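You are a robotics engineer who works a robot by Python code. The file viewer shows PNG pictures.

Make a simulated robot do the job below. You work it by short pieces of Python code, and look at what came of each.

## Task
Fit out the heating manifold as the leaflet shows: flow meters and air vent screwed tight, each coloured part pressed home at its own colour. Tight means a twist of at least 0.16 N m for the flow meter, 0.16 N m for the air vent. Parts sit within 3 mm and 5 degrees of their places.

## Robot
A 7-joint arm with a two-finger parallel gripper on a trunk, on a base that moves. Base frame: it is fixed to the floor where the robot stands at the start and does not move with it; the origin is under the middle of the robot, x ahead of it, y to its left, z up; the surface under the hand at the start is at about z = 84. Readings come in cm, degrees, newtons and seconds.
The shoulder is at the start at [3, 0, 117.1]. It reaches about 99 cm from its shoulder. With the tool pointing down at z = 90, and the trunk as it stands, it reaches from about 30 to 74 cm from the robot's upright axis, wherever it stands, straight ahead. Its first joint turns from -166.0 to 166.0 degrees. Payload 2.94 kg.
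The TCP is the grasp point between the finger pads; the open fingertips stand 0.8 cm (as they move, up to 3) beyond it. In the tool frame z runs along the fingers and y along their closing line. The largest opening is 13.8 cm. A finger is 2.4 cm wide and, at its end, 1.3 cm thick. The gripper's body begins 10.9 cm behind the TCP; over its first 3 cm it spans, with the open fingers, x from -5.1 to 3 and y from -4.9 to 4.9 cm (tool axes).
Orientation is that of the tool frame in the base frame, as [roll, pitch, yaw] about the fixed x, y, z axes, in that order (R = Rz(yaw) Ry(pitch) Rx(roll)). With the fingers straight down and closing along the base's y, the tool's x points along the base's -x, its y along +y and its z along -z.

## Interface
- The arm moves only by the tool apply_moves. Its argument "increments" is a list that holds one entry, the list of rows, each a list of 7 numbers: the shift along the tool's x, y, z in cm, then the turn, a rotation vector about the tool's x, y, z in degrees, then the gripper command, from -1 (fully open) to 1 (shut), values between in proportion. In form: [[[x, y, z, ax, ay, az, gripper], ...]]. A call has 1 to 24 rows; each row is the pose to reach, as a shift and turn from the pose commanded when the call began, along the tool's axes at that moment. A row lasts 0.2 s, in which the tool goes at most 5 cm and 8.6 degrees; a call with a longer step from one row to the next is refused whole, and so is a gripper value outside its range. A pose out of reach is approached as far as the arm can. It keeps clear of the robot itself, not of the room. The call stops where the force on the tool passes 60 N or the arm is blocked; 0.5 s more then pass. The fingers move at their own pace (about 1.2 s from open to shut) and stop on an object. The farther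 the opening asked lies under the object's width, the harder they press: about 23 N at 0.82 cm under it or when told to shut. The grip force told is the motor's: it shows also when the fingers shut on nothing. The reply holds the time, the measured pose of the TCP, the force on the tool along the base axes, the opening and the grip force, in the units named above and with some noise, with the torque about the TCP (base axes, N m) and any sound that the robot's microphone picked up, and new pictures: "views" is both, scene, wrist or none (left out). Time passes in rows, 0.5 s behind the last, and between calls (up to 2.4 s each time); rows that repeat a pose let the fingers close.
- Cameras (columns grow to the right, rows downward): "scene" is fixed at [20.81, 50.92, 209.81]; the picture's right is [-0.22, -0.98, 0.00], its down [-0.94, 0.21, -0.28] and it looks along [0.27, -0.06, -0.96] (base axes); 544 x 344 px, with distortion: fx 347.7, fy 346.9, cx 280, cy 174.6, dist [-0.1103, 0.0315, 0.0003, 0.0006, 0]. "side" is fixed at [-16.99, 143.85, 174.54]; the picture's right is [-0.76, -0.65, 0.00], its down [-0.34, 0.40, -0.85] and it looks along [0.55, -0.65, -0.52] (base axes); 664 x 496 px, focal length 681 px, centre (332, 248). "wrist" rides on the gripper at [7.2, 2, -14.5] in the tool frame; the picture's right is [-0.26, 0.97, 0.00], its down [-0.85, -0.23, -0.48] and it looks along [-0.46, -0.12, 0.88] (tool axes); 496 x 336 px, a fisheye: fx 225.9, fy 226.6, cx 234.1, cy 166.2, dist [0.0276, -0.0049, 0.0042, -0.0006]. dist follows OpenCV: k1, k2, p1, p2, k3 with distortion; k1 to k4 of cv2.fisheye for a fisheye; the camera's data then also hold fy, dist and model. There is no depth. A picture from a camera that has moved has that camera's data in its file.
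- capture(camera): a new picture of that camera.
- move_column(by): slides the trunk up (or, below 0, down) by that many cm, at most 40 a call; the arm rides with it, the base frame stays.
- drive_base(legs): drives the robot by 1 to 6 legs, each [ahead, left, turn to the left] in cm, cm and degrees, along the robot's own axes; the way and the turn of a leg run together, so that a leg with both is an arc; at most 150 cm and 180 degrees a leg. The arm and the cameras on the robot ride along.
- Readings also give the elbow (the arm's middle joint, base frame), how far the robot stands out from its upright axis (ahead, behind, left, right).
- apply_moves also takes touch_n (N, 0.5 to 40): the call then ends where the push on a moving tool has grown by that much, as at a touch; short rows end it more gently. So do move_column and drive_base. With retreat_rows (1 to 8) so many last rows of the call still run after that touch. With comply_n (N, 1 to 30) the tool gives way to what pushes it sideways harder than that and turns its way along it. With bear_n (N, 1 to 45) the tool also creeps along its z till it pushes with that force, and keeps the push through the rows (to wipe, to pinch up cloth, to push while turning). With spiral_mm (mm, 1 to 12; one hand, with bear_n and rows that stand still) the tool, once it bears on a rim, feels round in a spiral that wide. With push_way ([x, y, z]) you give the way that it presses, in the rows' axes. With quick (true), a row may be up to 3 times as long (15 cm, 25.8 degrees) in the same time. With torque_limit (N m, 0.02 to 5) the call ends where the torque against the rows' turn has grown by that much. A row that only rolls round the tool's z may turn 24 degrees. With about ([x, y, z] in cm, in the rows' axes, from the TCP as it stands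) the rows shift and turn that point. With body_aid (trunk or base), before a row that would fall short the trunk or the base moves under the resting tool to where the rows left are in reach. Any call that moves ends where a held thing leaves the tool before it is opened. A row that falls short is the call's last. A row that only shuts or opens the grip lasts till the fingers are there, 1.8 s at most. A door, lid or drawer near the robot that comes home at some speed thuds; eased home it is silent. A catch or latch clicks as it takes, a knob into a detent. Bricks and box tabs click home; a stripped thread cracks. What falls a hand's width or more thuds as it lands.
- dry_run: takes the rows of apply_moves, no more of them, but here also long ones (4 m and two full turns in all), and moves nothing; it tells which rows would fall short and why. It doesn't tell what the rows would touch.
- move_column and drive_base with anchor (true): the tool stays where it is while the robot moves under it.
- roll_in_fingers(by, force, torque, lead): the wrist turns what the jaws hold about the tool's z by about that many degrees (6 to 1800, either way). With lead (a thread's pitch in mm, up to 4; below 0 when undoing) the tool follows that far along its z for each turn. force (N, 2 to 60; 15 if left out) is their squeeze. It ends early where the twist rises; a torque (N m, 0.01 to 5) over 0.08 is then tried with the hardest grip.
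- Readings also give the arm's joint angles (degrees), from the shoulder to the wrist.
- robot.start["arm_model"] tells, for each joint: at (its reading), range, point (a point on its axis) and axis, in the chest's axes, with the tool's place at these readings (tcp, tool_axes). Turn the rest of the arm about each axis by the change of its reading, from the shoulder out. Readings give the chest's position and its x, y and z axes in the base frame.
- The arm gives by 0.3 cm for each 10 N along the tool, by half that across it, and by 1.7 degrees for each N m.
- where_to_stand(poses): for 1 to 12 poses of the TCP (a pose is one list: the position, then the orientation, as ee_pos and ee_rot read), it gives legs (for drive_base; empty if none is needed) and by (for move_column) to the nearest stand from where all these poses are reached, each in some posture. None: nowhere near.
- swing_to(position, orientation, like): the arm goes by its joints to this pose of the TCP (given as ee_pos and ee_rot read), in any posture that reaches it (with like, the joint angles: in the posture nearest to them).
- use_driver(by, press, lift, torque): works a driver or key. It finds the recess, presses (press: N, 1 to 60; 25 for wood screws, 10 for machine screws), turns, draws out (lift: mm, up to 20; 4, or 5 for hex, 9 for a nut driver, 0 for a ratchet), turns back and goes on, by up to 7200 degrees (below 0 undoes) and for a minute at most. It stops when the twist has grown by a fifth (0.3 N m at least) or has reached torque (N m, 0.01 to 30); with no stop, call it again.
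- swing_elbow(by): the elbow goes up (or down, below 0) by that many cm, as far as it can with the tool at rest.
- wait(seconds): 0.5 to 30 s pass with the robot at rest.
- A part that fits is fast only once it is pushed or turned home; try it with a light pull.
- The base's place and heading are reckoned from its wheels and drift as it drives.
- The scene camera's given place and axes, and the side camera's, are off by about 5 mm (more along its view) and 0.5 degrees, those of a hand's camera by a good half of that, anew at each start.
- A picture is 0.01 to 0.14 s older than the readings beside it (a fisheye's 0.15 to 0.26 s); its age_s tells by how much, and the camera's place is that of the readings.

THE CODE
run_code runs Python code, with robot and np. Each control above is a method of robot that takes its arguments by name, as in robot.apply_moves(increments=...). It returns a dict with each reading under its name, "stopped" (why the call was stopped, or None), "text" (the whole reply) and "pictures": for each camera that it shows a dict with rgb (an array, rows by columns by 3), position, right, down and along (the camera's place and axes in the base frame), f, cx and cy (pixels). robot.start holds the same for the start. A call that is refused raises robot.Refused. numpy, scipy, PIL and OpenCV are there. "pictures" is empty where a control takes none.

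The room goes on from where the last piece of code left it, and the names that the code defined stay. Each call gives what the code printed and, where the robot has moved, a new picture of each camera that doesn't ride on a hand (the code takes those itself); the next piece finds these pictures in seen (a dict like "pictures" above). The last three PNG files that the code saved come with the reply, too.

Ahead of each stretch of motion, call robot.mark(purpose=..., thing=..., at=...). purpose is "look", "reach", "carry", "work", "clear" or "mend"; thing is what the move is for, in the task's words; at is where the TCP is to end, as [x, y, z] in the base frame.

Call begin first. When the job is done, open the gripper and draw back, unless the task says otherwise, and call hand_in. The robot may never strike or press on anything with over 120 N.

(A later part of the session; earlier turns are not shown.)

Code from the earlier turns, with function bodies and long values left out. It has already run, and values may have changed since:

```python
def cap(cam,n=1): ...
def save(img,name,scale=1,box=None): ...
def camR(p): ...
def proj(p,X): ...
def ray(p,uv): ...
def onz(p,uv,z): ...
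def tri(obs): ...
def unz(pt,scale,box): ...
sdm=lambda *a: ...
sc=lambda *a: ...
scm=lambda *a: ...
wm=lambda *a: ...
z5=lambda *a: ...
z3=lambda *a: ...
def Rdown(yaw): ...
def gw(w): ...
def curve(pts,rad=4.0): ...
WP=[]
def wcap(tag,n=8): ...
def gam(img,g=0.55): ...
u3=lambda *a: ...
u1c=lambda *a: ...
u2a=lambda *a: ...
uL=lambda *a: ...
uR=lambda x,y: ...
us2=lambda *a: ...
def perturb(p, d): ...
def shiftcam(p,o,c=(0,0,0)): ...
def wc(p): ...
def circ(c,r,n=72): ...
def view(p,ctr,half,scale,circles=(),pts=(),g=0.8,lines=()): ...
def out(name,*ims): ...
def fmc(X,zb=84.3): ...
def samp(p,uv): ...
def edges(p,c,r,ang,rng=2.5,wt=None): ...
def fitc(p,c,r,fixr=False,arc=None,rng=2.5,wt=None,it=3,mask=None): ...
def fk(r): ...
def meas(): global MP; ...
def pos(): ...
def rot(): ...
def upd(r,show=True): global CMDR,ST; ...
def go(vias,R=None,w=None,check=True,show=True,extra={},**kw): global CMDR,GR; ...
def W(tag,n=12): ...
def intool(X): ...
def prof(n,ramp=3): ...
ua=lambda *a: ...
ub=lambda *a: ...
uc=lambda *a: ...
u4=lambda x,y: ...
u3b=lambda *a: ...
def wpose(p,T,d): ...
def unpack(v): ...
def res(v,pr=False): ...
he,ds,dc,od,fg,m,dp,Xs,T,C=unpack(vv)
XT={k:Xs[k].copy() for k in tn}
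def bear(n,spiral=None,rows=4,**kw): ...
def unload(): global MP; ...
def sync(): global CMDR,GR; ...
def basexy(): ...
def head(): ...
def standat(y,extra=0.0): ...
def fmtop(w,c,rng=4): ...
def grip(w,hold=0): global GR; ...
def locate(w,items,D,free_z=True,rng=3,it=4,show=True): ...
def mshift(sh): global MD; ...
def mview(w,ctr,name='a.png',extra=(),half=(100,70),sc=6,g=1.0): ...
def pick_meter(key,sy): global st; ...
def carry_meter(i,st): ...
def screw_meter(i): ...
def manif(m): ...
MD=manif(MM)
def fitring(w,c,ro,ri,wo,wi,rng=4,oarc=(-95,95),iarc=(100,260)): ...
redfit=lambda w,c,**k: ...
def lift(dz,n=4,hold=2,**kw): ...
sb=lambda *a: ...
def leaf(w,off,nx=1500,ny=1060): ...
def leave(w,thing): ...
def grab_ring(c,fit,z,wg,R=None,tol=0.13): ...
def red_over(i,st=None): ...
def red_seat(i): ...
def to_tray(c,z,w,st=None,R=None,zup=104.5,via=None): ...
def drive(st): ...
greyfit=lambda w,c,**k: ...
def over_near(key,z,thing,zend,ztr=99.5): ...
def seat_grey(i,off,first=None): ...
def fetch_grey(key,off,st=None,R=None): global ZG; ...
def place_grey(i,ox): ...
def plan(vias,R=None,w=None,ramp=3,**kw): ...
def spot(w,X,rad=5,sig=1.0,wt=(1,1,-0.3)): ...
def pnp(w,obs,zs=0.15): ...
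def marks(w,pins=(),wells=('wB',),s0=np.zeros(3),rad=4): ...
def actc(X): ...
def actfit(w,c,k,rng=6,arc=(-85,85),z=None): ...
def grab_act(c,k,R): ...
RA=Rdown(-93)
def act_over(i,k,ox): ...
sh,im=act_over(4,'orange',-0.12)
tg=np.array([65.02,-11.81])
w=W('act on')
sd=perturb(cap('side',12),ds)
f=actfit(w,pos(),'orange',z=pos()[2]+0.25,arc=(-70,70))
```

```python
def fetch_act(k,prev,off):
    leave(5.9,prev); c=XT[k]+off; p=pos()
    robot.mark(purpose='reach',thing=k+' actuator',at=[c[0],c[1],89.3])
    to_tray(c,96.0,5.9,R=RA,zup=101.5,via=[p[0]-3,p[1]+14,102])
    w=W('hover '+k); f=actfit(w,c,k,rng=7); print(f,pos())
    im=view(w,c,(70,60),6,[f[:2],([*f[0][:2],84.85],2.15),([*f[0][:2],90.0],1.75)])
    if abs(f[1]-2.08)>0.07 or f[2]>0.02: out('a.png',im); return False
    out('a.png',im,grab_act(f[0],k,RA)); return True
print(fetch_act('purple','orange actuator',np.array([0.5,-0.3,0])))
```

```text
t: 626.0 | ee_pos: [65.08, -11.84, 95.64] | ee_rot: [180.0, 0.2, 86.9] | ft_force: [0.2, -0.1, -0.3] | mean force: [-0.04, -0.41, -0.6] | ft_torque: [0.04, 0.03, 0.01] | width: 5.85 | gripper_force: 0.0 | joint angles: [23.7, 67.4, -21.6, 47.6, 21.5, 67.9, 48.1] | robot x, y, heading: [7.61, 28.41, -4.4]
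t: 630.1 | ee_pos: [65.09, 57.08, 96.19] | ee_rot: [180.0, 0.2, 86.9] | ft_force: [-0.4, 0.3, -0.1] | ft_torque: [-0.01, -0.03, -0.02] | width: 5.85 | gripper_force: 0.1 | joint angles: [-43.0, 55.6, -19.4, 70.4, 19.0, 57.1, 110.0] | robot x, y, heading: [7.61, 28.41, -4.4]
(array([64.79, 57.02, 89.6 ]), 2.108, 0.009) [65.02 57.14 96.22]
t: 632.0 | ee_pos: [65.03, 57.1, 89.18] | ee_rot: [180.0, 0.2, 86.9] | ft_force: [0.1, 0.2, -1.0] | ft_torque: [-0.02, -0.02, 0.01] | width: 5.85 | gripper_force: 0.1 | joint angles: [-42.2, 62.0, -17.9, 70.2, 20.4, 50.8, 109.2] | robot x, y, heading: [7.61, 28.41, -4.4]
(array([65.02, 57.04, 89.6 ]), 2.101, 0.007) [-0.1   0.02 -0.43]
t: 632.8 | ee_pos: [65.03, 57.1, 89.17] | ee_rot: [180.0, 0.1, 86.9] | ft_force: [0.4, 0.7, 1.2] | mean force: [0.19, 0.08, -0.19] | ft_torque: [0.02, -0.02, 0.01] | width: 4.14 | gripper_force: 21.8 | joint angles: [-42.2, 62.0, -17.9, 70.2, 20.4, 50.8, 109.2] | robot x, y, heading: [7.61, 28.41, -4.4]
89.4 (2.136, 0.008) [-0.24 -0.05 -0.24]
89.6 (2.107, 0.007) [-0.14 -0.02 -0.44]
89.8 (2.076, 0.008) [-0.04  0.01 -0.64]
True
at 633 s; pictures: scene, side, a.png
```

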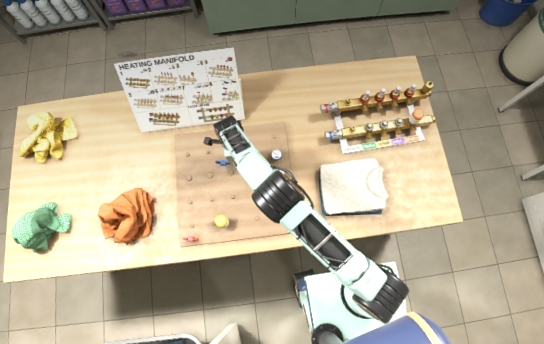

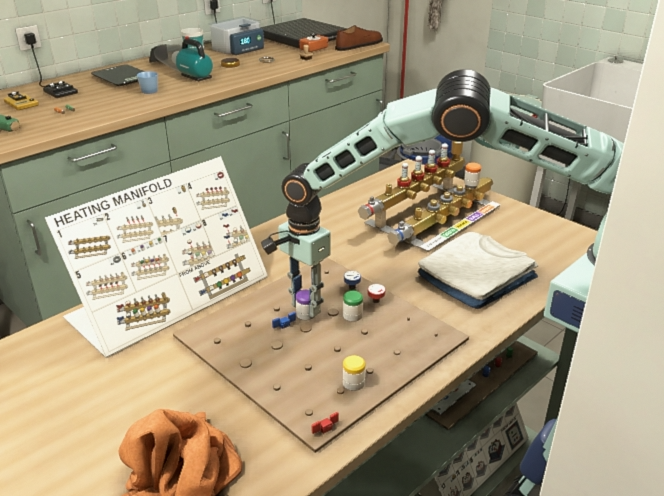

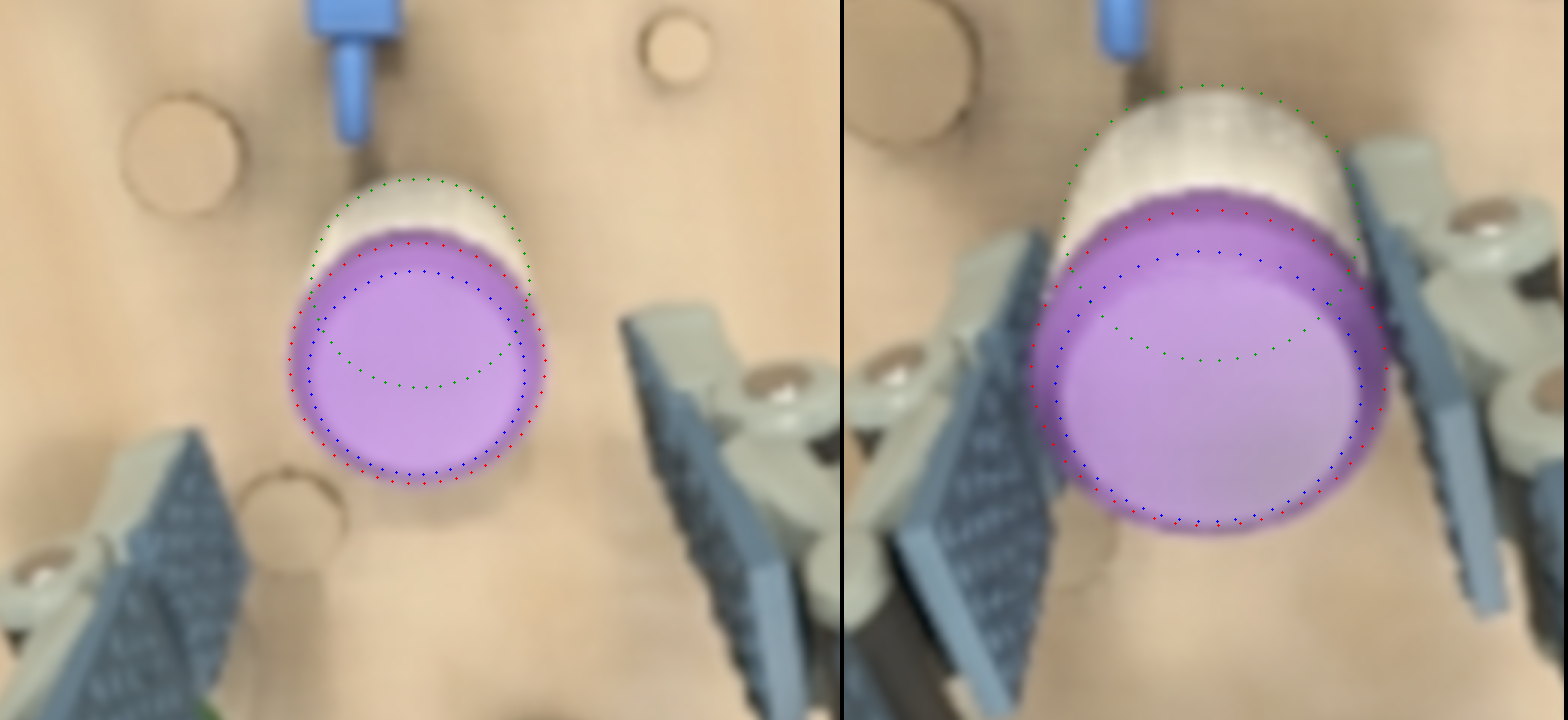

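```python
def act_seat(i,k,ox,zhome):
    tg=(MD[f'sB{i}']-RA.apply([ox,0,0]))[:2]
    r=go([[*tg,97.2],[*tg,zhome+0.2]],R=RA,step=0.4,rad=0.15,extra=dict(touch_n=5)); z0=pos()[2]
    robot.mark(purpose='work',thing=k+' actuator',at=[*tg,zhome])
    r2=bear(20,rows=8); ok='snap' in r['text']+r2['text']; print(z0,pos())
    if ok: r=lift(1.4,n=4); ok=r['mean force'][2]<-2.5; print(pos())
    w=W('act on'); sd=perturb(cap('side',12),ds)
    return ok,view(sd,MD[f'fB{i}']+[-0.4,0,3],(26,26),12)
sh,im=act_over(3,'purple',-0.08)
if np.hypot(*sh[:2])<0.35:
    mshift(sh); ok,im2=act_seat(3,'purple',-0.08,95.05); print(ok); out('a.png',im,im2)
else: out('a.png',im)
```

```text
t: 637.0 | ee_pos: [65.07, -6.28, 97.78] | ee_rot: [180.0, 0.2, 86.9] | ft_force: [-0.2, -0.8, -0.6] | ft_torque: [0.01, 0.02, -0.03] | width: 4.14 | gripper_force: 21.2 | joint angles: [17.6, 58.8, -20.7, 61.3, 19.7, 63.1, 51.0] | robot x, y, heading: [7.61, 28.41, -4.4]
pnp [ 0.05 -0.22 -0.21] res px [ 0.7 -0.8 -1.4  0.7]
[65.05 -6.15 97.81] [65.38 -6.07 91.83]
(2.07, 0.012) [-0.34 -0.02 -0.25]
t: 639.2 | ee_pos: [65.33, -6.01, 95.69] | ee_rot: [-179.9, 0.2, 86.9] | ft_force: [-0.4, -0.4, -2.0] | ft_torque: [-0.04, 0.03, -0.01] | width: 4.14 | gripper_force: 21.6 | joint angles: [17.6, 60.7, -20.3, 60.8, 20.0, 61.6, 51.1] | robot x, y, heading: [7.61, 28.41, -4.4] | stopped in row 9: the force on the tool changed by as much as was asked; the commanded pose now lies on the row's line, as far along as the tool got
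t: 641.1 | ee_pos: [65.21, -6.06, 95.08] | ee_rot: [179.9, 0.3, 87.1] | ft_force: [-5.6, 2.7, 16.3] | mean force: [-4.47, -0.11, 12.18] | ft_torque: [0.05, 0.22, 0.08] | width: 4.14 | gripper_force: 21.9 | joint angles: [17.8, 61.8, -20.2, 60.2, 20.0, 61.0, 51.1] | robot x, y, heading: [7.61, 28.41, -4.4] | heard: snap
95.73909312709293 [65.29 -5.95 95.  ]
t: 642.4 | ee_pos: [65.22, -6.07, 95.08] | ee_rot: [-179.7, 0.1, 86.9] | ft_force: [-2.2, -1.4, -7.4] | mean force: [-2.44, -1.79, -6.87] | ft_torque: [-0.07, 0.03, 0.05] | width: 4.14 | gripper_force: 21.7 | joint angles: [17.6, 61.4, -20.2, 60.7, 20.0, 61.1, 51.2] | robot x, y, heading: [7.61, 28.41, -4.4]
[65.29 -5.94 95.07]
True
at 642 s; pictures: scene, side, a.png
```

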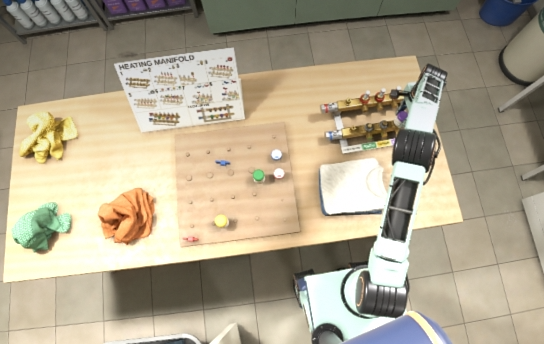

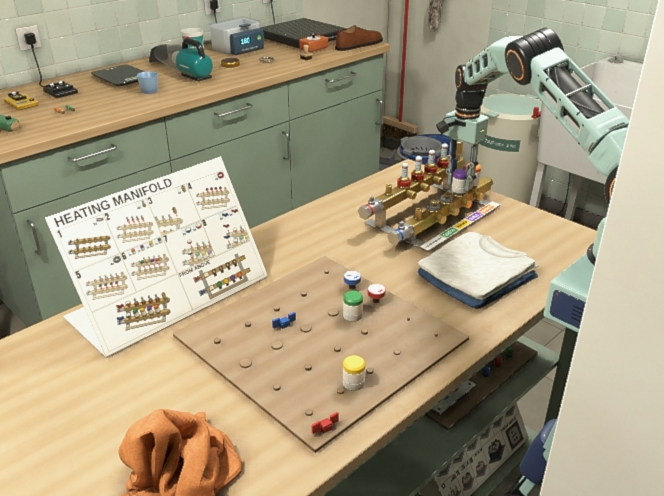

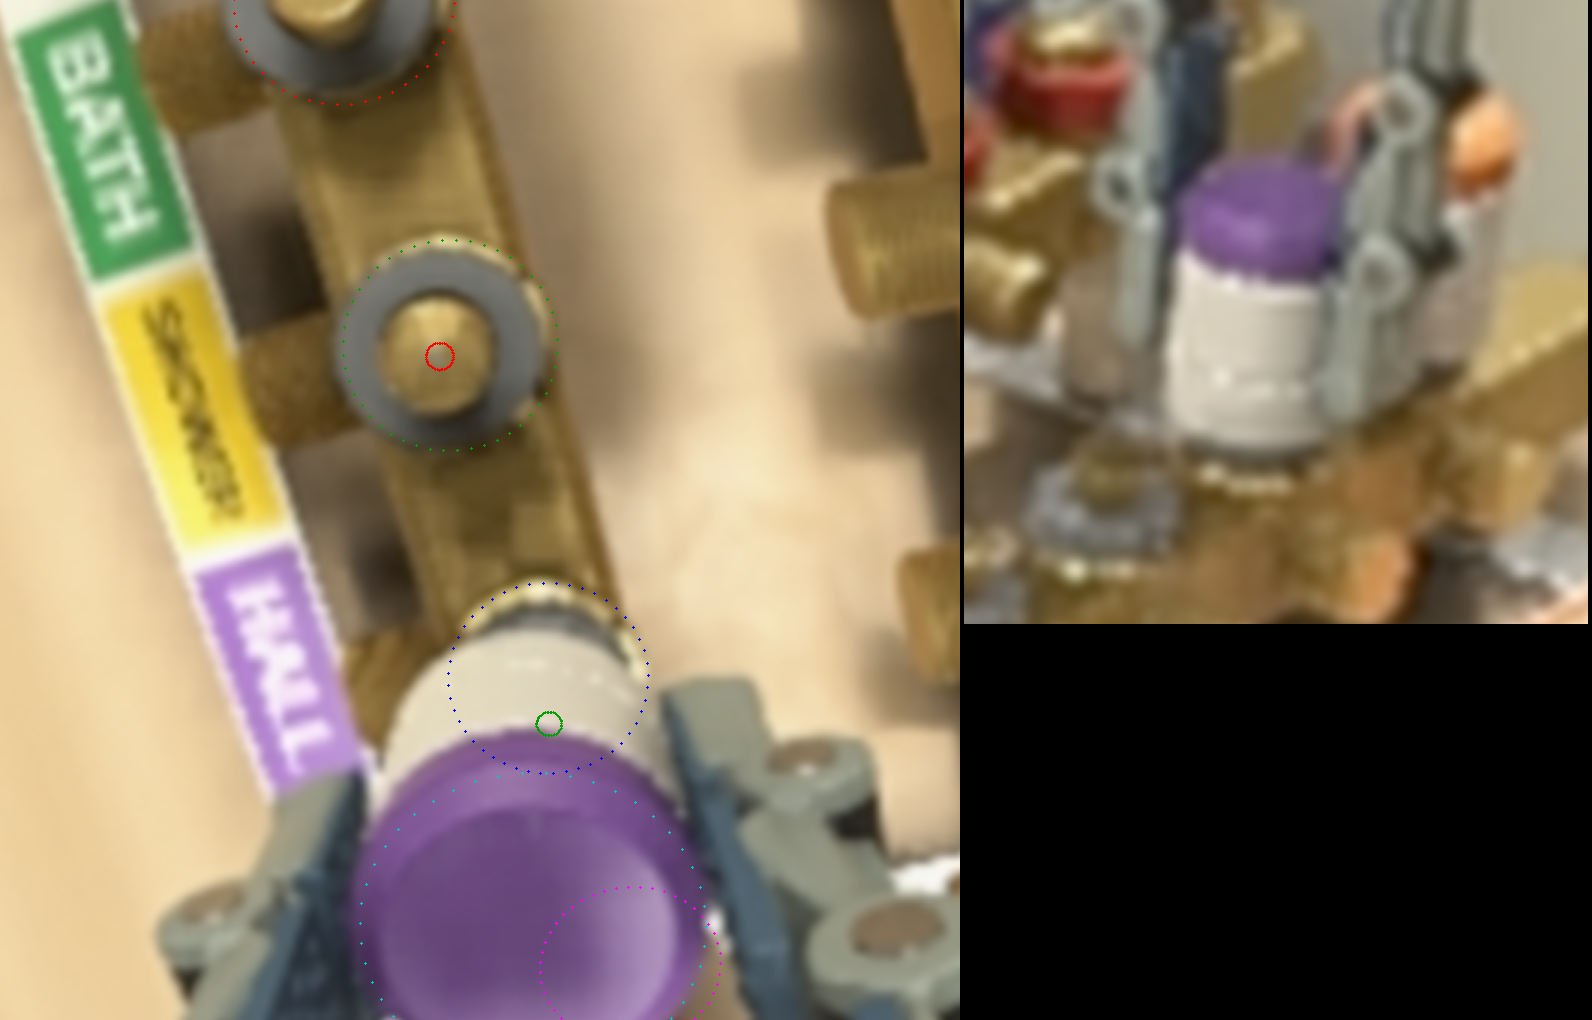

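```python
wp=wc([p for p in WP if p['tag']=='act above'][-1])
for j in (1,2): print(MD[f'sB{j}'],fitc(wp,[*MD[f'sB{j}'][:2],91.8],0.8,wt=[-1,0,1],rng=3))
print(fetch_act('yellow','purple actuator',np.array([0.6,-0.35,0])))
```

```text
[65.93  5.83 92.04] (array([65.91,  5.78, 91.8 ]), 0.836, 0.016)
[65.65 -0.16 92.04] (array([65.6 , -0.13, 91.8 ]), 0.852, 0.01)
t: 643.6 | ee_pos: [65.32, -6.03, 95.1] | ee_rot: [-179.8, 0.1, 86.9] | ft_force: [-0.4, 0.0, -0.5] | mean force: [-0.24, -0.06, -1.28] | ft_torque: [-0.01, 0.0, 0.0] | width: 5.95 | gripper_force: 0.0 | joint angles: [17.7, 61.4, -20.2, 60.6, 20.0, 61.2, 51.2] | robot x, y, heading: [7.61, 28.41, -4.4]
t: 648.1 | ee_pos: [43.93, 67.4, 96.49] | ee_rot: [180.0, -0.1, 86.9] | ft_force: [0.5, -0.5, 0.4] | ft_torque: [-0.01, -0.05, 0.01] | width: 5.95 | gripper_force: 0.0 | joint angles: [-65.8, 41.0, -16.3, 98.4, 15.7, 42.8, 130.7] | robot x, y, heading: [7.61, 28.41, -4.4]
(array([43.42, 67.27, 89.6 ]), 2.111, 0.001) [43.83 67.44 96.38]
t: 649.9 | ee_pos: [43.47, 67.14, 89.36] | ee_rot: [180.0, -0.1, 86.9] | ft_force: [0.0, -0.5, 0.3] | ft_torque: [0.0, 0.02, 0.0] | width: 5.95 | gripper_force: 0.0 | joint angles: [-64.2, 48.6, -13.8, 98.6, 18.2, 34.9, 128.8] | robot x, y, heading: [7.61, 28.41, -4.4]
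(array([43.44, 67.13, 89.6 ]), 2.091, 0.007) [-0.09 -0.04 -0.28]
t: 650.7 | ee_pos: [43.47, 67.14, 89.35] | ee_rot: [-180.0, 0.0, 86.8] | ft_force: [0.4, -0.8, 0.4] | mean force: [-0.11, -0.3, 0.13] | ft_torque: [0.02, 0.01, 0.03] | width: 4.18 | gripper_force: 19.8 | joint angles: [-64.2, 48.6, -13.8, 98.6, 18.2, 35.0, 128.8] | robot x, y, heading: [7.61, 28.41, -4.4]
89.4 (2.136, 0.009) [-0.22 -0.04 -0.08]
89.6 (2.104, 0.008) [-0.12 -0.02 -0.28]
89.8 (2.073, 0.008) [-0.02  0.01 -0.48]
True
at 651 s; pictures: scene, side, a.png
```

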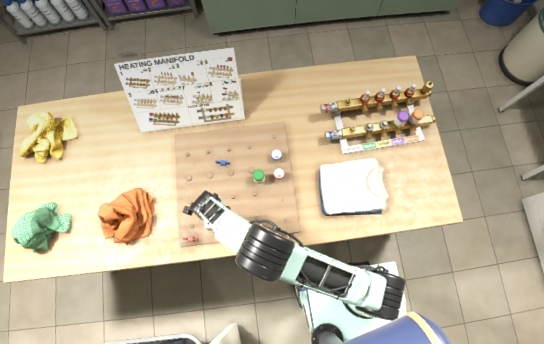

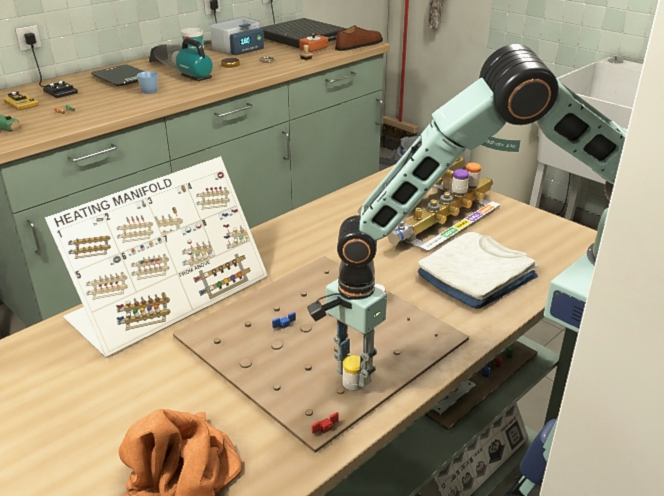

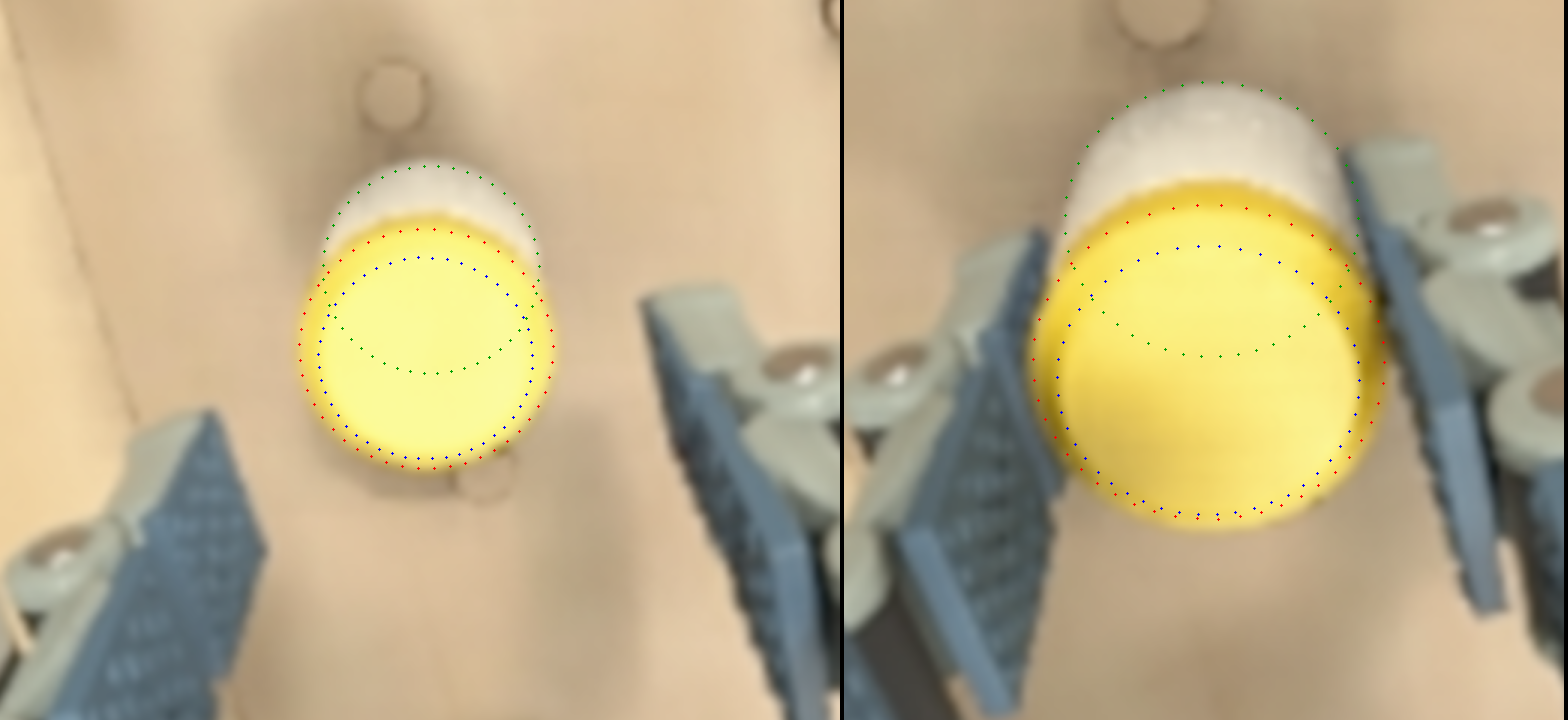

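```python
def marks(w,pins=(),wells=('wB',),s0=np.zeros(3),rad=4):
    obs=[]
    for k in pins:
        f=fitc(w,MD[k]+s0-[0,0,.22],0.84,wt=[-1,0,1],rng=rad); obs.append((MD[k]-[0,0,.22],proj(w,f[0])[0]))
    for k in wells:
        q=spot(w,MD[k]+s0,rad=rad+1,sig=2.0,wt=(1,1,1)); f=fitc(w,onz(w,q,MD[k][2]),.31,wt=[1,1,1],rng=1.5); obs.append((MD[k],proj(w,f[0])[0]))
    return pnp(w,obs)
sh,im=act_over(2,'yellow',-0.06)
if np.hypot(*sh[:2])<0.35:
    mshift(sh); ok,im2=act_seat(2,'yellow',-0.06,95.2); print(ok); out('a.png',im,im2)
else: out('a.png',im)
```

```text
t: 655.2 | ee_pos: [65.29, -0.21, 97.57] | ee_rot: [-180.0, 0.1, 86.9] | ft_force: [-0.2, 0.4, -0.2] | ft_torque: [-0.02, -0.04, 0.03] | width: 4.18 | gripper_force: 19.8 | joint angles: [11.5, 54.5, -20.7, 70.4, 19.7, 58.6, 54.5] | robot x, y, heading: [7.61, 28.41, -4.4]
pnp [-0.    0.22 -0.26] res px [ 0.5  0.1 -0.5 -0.1]
[65.31 -0.13 97.5 ] [65.65  0.12 91.78]
(2.112, 0.014) [-0.16 -0.04 -0.25]
t: 657.4 | ee_pos: [65.64, -0.08, 95.97] | ee_rot: [-179.7, 0.1, 86.8] | ft_force: [-1.4, -2.2, -1.7] | ft_torque: [-0.04, 0.09, -0.02] | width: 4.18 | gripper_force: 19.6 | joint angles: [11.4, 56.2, -20.4, 69.9, 19.9, 57.3, 54.8] | robot x, y, heading: [7.61, 28.41, -4.4] | stopped in row 9: the force on the tool changed by as much as was asked; the commanded pose now lies on the row's line, as far along as the tool got
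t: 659.4 | ee_pos: [65.75, -0.1, 95.35] | ee_rot: [179.9, 0.3, 87.0] | ft_force: [-4.8, -1.7, 17.6] | mean force: [-4.39, -1.31, 13.02] | ft_torque: [-0.01, 0.18, 0.04] | width: 4.18 | gripper_force: 18.9 | joint angles: [11.5, 57.1, -20.2, 69.6, 20.1, 56.6, 54.7] | robot x, y, heading: [7.61, 28.41, -4.4] | heard: snap
95.95329295797922 [65.66  0.01 95.32]
t: 660.7 | ee_pos: [65.77, -0.11, 95.33] | ee_rot: [-179.7, 0.1, 86.8] | ft_force: [-2.1, -2.8, -7.8] | mean force: [-1.51, -3.05, -7.12] | ft_torque: [-0.08, 0.04, 0.01] | width: 4.16 | gripper_force: 19.5 | joint angles: [11.5, 56.8, -20.2, 70.0, 20.0, 56.7, 54.7] | robot x, y, heading: [7.61, 28.41, -4.4]
[65.73 -0.02 95.31]
True
at 661 s; pictures: scene, side, a.png
```

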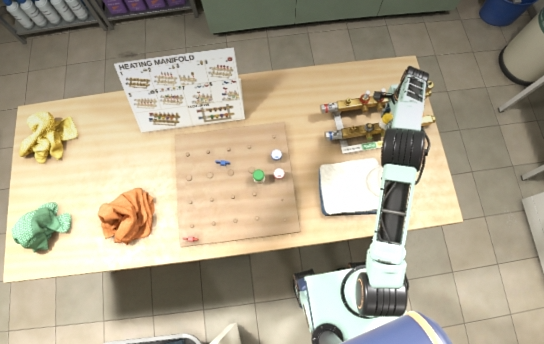

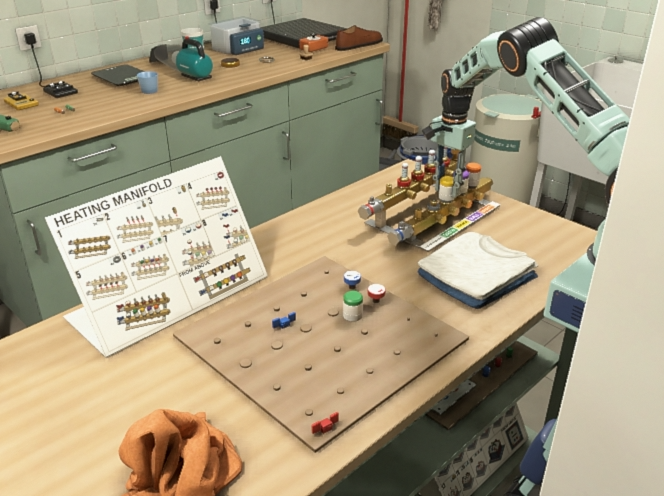

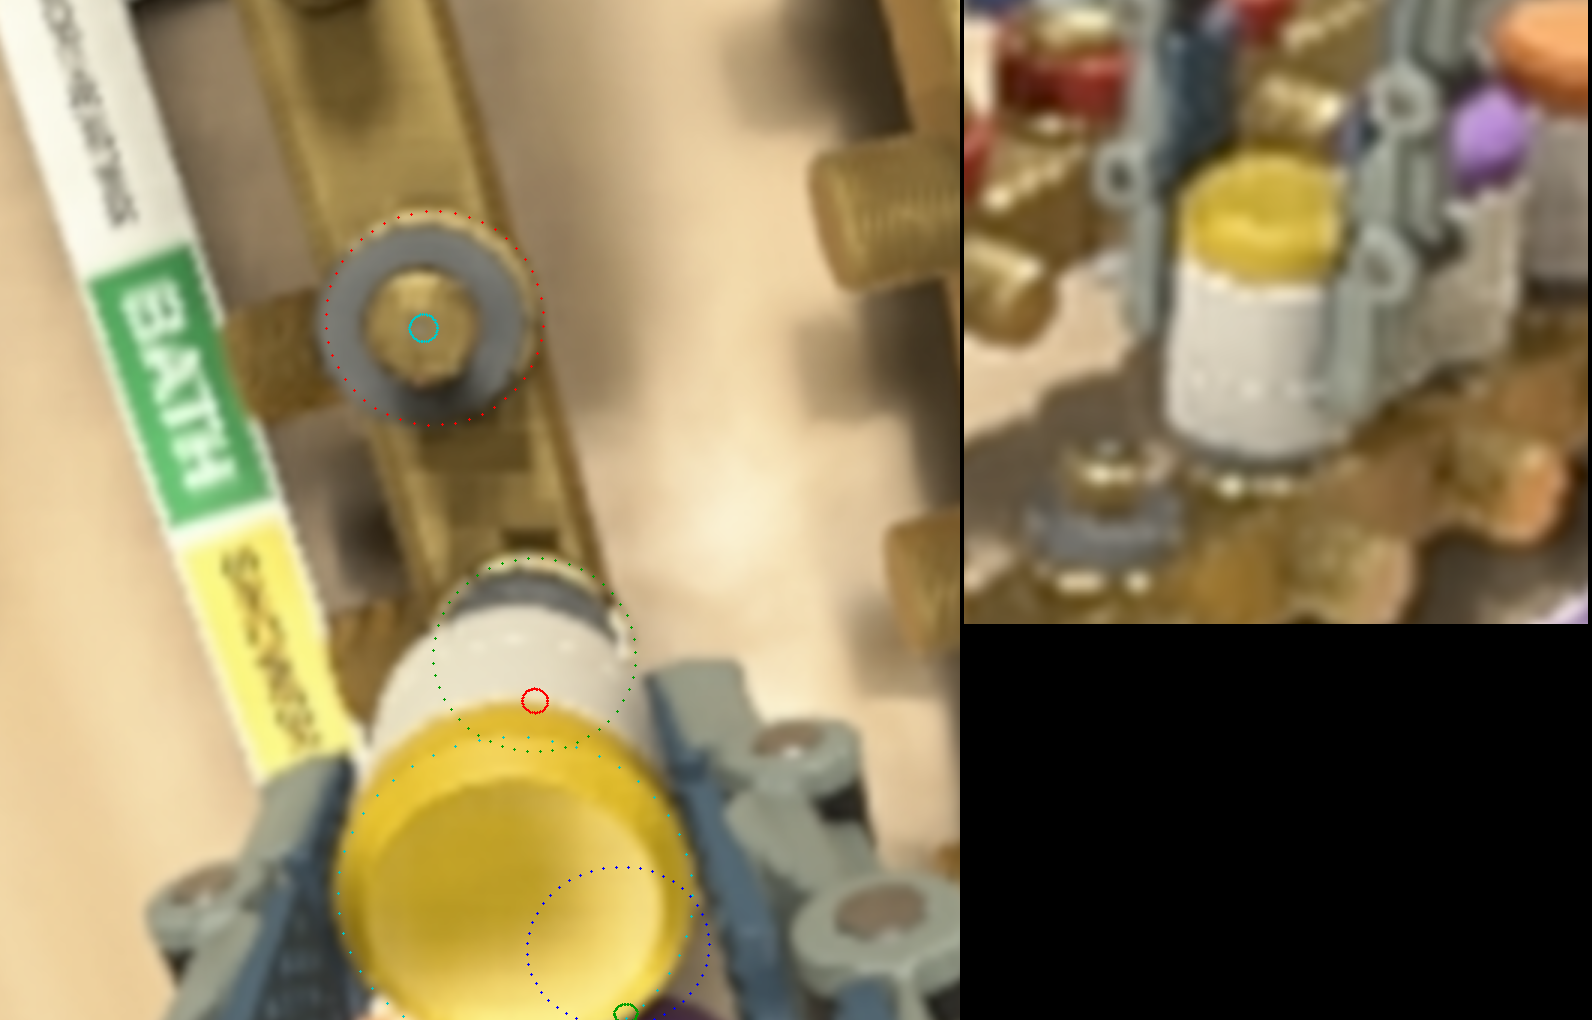

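```python
print(fetch_act('green','yellow actuator',np.array([0.45,-0.45,0])))
```

```text
t: 661.9 | ee_pos: [65.72, -0.02, 95.42] | ee_rot: [-179.7, 0.1, 86.8] | ft_force: [-0.5, -0.6, -0.3] | mean force: [-0.38, -0.42, -0.85] | ft_torque: [-0.01, 0.02, 0.01] | width: 5.81 | gripper_force: 0.0 | joint angles: [11.5, 56.7, -20.2, 70.0, 20.0, 56.8, 54.7] | robot x, y, heading: [7.61, 28.41, -4.4]
t: 665.3 | ee_pos: [57.06, 50.79, 96.32] | ee_rot: [-179.6, 0.2, 86.8] | ft_force: [-0.5, 0.1, 0.1] | ft_torque: [-0.01, -0.02, -0.01] | width: 5.81 | gripper_force: 0.1 | joint angles: [-43.7, 42.1, -18.5, 97.2, 17.8, 44.0, 105.6] | robot x, y, heading: [7.61, 28.41, -4.4]
(array([56.68, 51.05, 89.6 ]), 2.066, 0.003) [57.01 50.91 96.31]
t: 667.0 | ee_pos: [56.72, 51.13, 89.49] | ee_rot: [-179.6, 0.1, 86.8] | ft_force: [-0.5, 0.2, -0.1] | ft_torque: [0.03, 0.01, -0.01] | width: 5.81 | gripper_force: 0.0 | joint angles: [-42.1, 49.5, -15.8, 97.1, 20.5, 36.6, 103.8] | robot x, y, heading: [7.61, 28.41, -4.4]
(array([56.84, 50.81, 89.6 ]), 2.063, 0.009) [-0.29  0.14 -0.2 ]
t: 667.9 | ee_pos: [56.86, 50.75, 89.4] | ee_rot: [-179.6, 0.1, 86.8] | ft_force: [-0.1, -0.5, 0.0] | ft_torque: [-0.02, 0.04, 0.01] | width: 4.09 | gripper_force: 21.0 | joint angles: [-41.6, 49.6, -15.8, 97.1, 20.5, 36.4, 103.4] | robot x, y, heading: [7.61, 28.41, -4.4]
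89.4 (2.118, 0.01) [-0.14 -0.07 -0.06]
89.6 (2.089, 0.008) [-0.04 -0.04 -0.26]
89.8 (2.057, 0.008) [ 0.06 -0.01 -0.46]
True
at 668 s; pictures: scene, side, a.png
```

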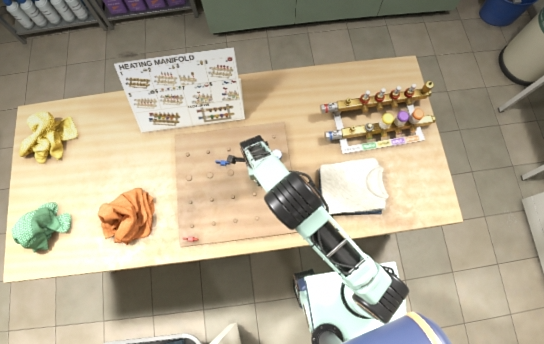

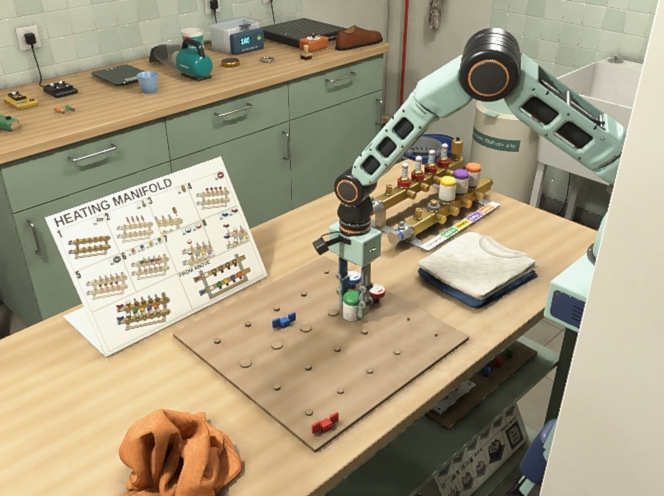

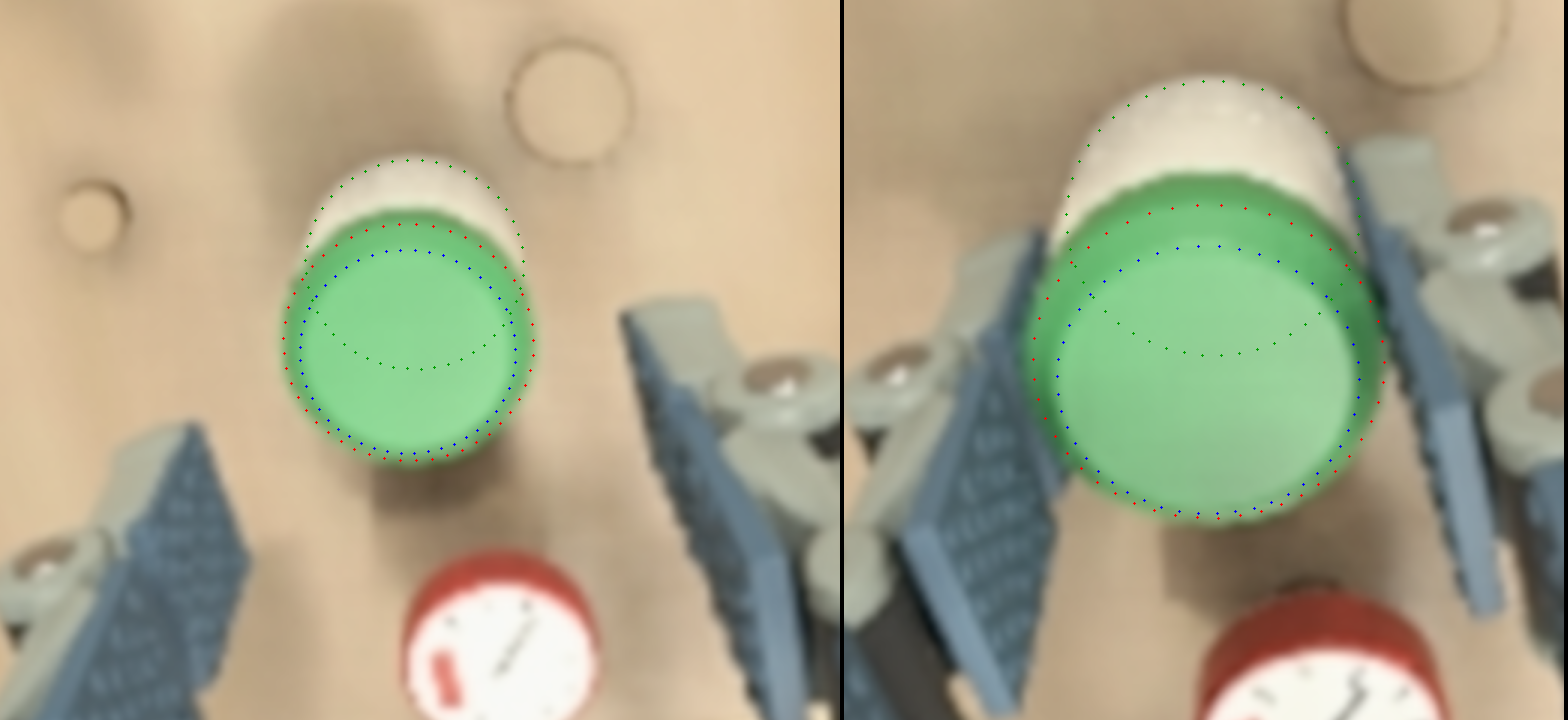

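```python
wg=wc(WP[-1]); wgh=wc(WP[-3])
sh,im=act_over(1,'green',0.0)
if np.hypot(*sh[:2])<0.35:
    mshift(sh); ok,im2=act_seat(1,'green',0.0,95.3); print(ok); out('a.png',im,im2)
else: out('a.png',im)
sd=perturb(cap('side',20),ds)
def thc(X): return [(X,1.75),([*X[:2],86.7],1.85),([*X[:2],84.8],0.65)]
out('b.png',view(sd,XT['thR']-[0,0,1.5],(16,16),18,thc(XT['thR'])),view(sd,XT['thB']-[0,0,1.5],(16,16),18,thc(XT['thB'])))
out('c.png',view(wg,XT['thR']+[.45,-.45,-1],(30,30),10,g=.6),view(C['w4'],XT['thR']+[0,0,-1],(30,30),10,g=.6),view(wc(WP[32]),XT['thR']+[.8,-.1,-1],(30,30),10,g=.6))
```

```text
t: 671.5 | ee_pos: [65.82, 5.75, 97.43] | ee_rot: [180.0, 0.0, 86.8] | ft_force: [0.3, 0.1, -1.3] | ft_torque: [0.0, 0.02, 0.01] | width: 4.09 | gripper_force: 20.2 | joint angles: [5.3, 51.2, -20.5, 77.3, 19.5, 54.9, 59.0] | robot x, y, heading: [7.61, 28.41, -4.4]
pnp [ 0.09 -0.06 -0.  ] res px [-0. -0.]
[65.77  5.9  97.44] [66.01  5.99 92.04]
(2.116, 0.008) [-0.02 -0.04 -0.25]
t: 673.3 | ee_pos: [66.12, 6.08, 96.57] | ee_rot: [179.9, 0.0, 86.8] | ft_force: [0.5, -0.5, 1.4] | ft_torque: [-0.02, -0.01, 0.01] | width: 4.09 | gripper_force: 20.3 | joint angles: [5.2, 52.3, -20.2, 76.8, 19.7, 54.2, 59.2] | robot x, y, heading: [7.61, 28.41, -4.4] | stopped in row 6: the force on the tool changed by as much as was asked; the commanded pose now lies on the row's line, as far along as the tool got
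t: 675.1 | ee_pos: [65.88, 6.12, 95.52] | ee_rot: [-179.9, -0.2, 86.8] | ft_force: [-2.5, 1.3, 5.7] | mean force: [-1.9, 2.41, 13.32] | ft_torque: [0.11, 0.03, 0.04] | width: 4.09 | gripper_force: 21.0 | joint angles: [5.5, 53.3, -19.9, 76.7, 20.0, 53.6, 59.0] | robot x, y, heading: [7.61, 28.4, -4.4]
96.48074946260105 [65.89  6.18 95.46]
False
at 675 s; pictures: scene, side, a.png, b.png, c.png
```

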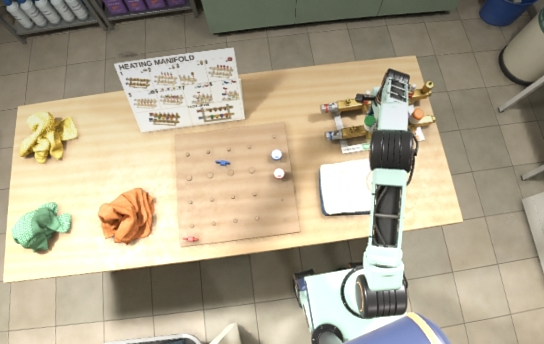

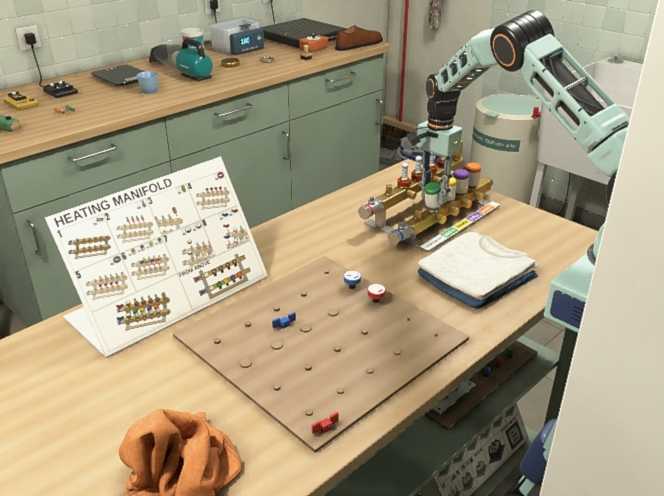

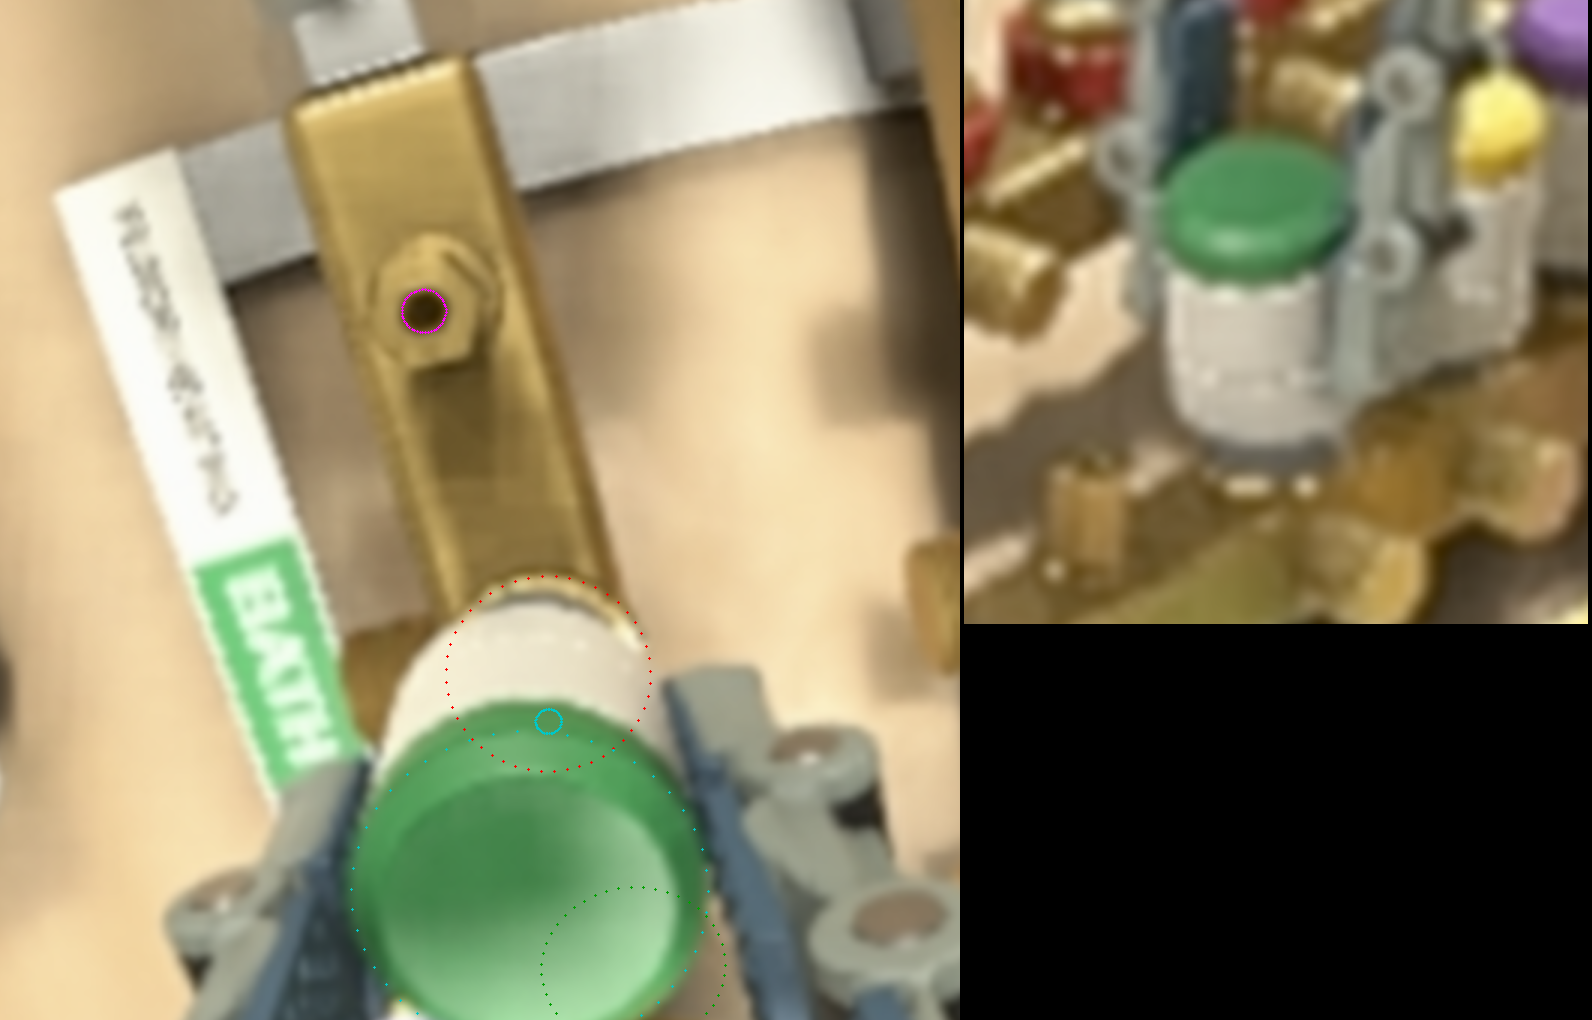

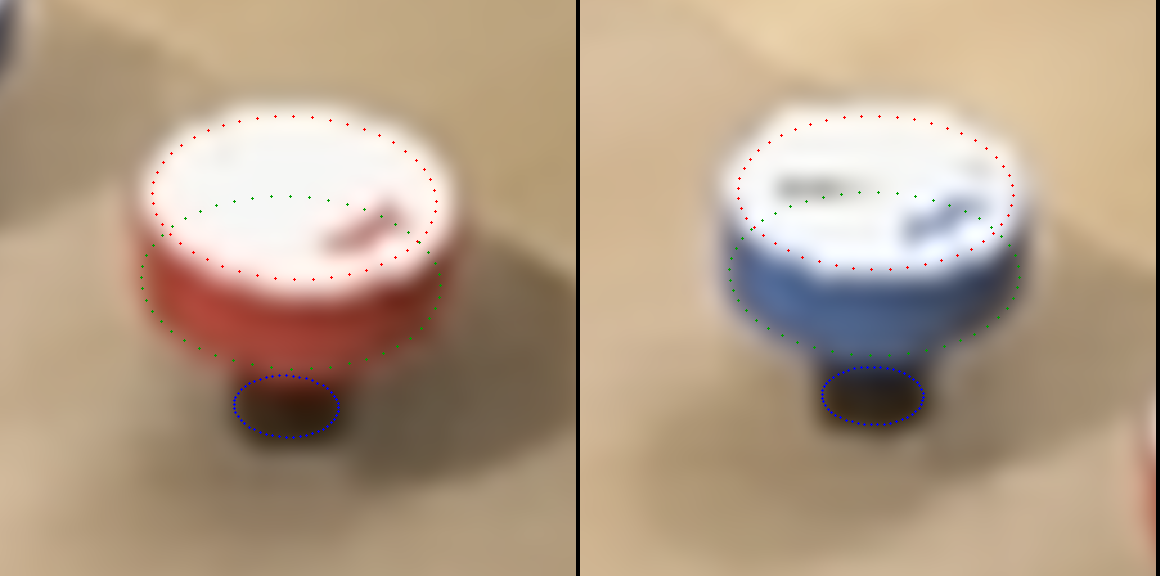

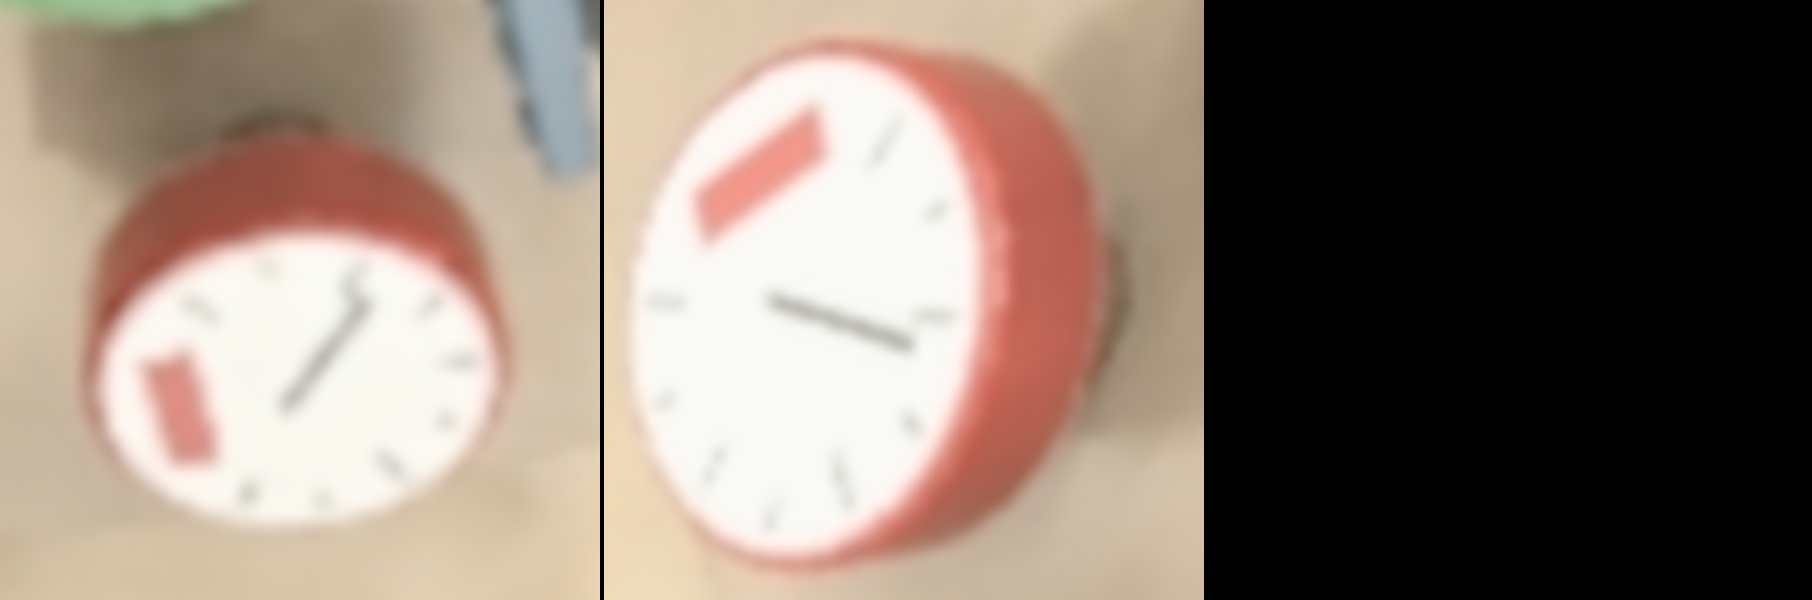

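```python
r2=bear(20,rows=6); print(pos())
if 'snap' in r2['text']: r=lift(1.35,n=4); print(pos())
sd=perturb(cap('side',12),ds); out('a.png',view(sd,MD['fB1']+[-0.4,0,3],(26,26),12))
```

```text
t: 676.7 | ee_pos: [66.01, 5.88, 94.83] | ee_rot: [179.7, 0.1, 86.8] | ft_force: [-2.1, -2.2, 13.3] | mean force: [-3.27, 0.21, 13.91] | ft_torque: [0.04, 0.06, 0.0] | width: 4.09 | gripper_force: 20.3 | joint angles: [5.7, 54.0, -19.8, 76.7, 20.1, 52.6, 58.9] | robot x, y, heading: [7.61, 28.41, -4.4] | heard: snap
[65.94  5.93 94.78]
t: 678.0 | ee_pos: [65.99, 5.92, 94.86] | ee_rot: [-179.9, 0.3, 86.7] | ft_force: [0.7, -3.8, -11.3] | mean force: [1.51, -2.89, -10.47] | ft_torque: [-0.12, -0.02, -0.04] | width: 4.09 | gripper_force: 20.2 | joint angles: [5.4, 53.5, -20.0, 77.2, 19.9, 52.7, 59.1] | robot x, y, heading: [7.61, 28.41, -4.4]
[65.96  5.97 94.86]
at 678 s; pictures: scene, side, a.png
```

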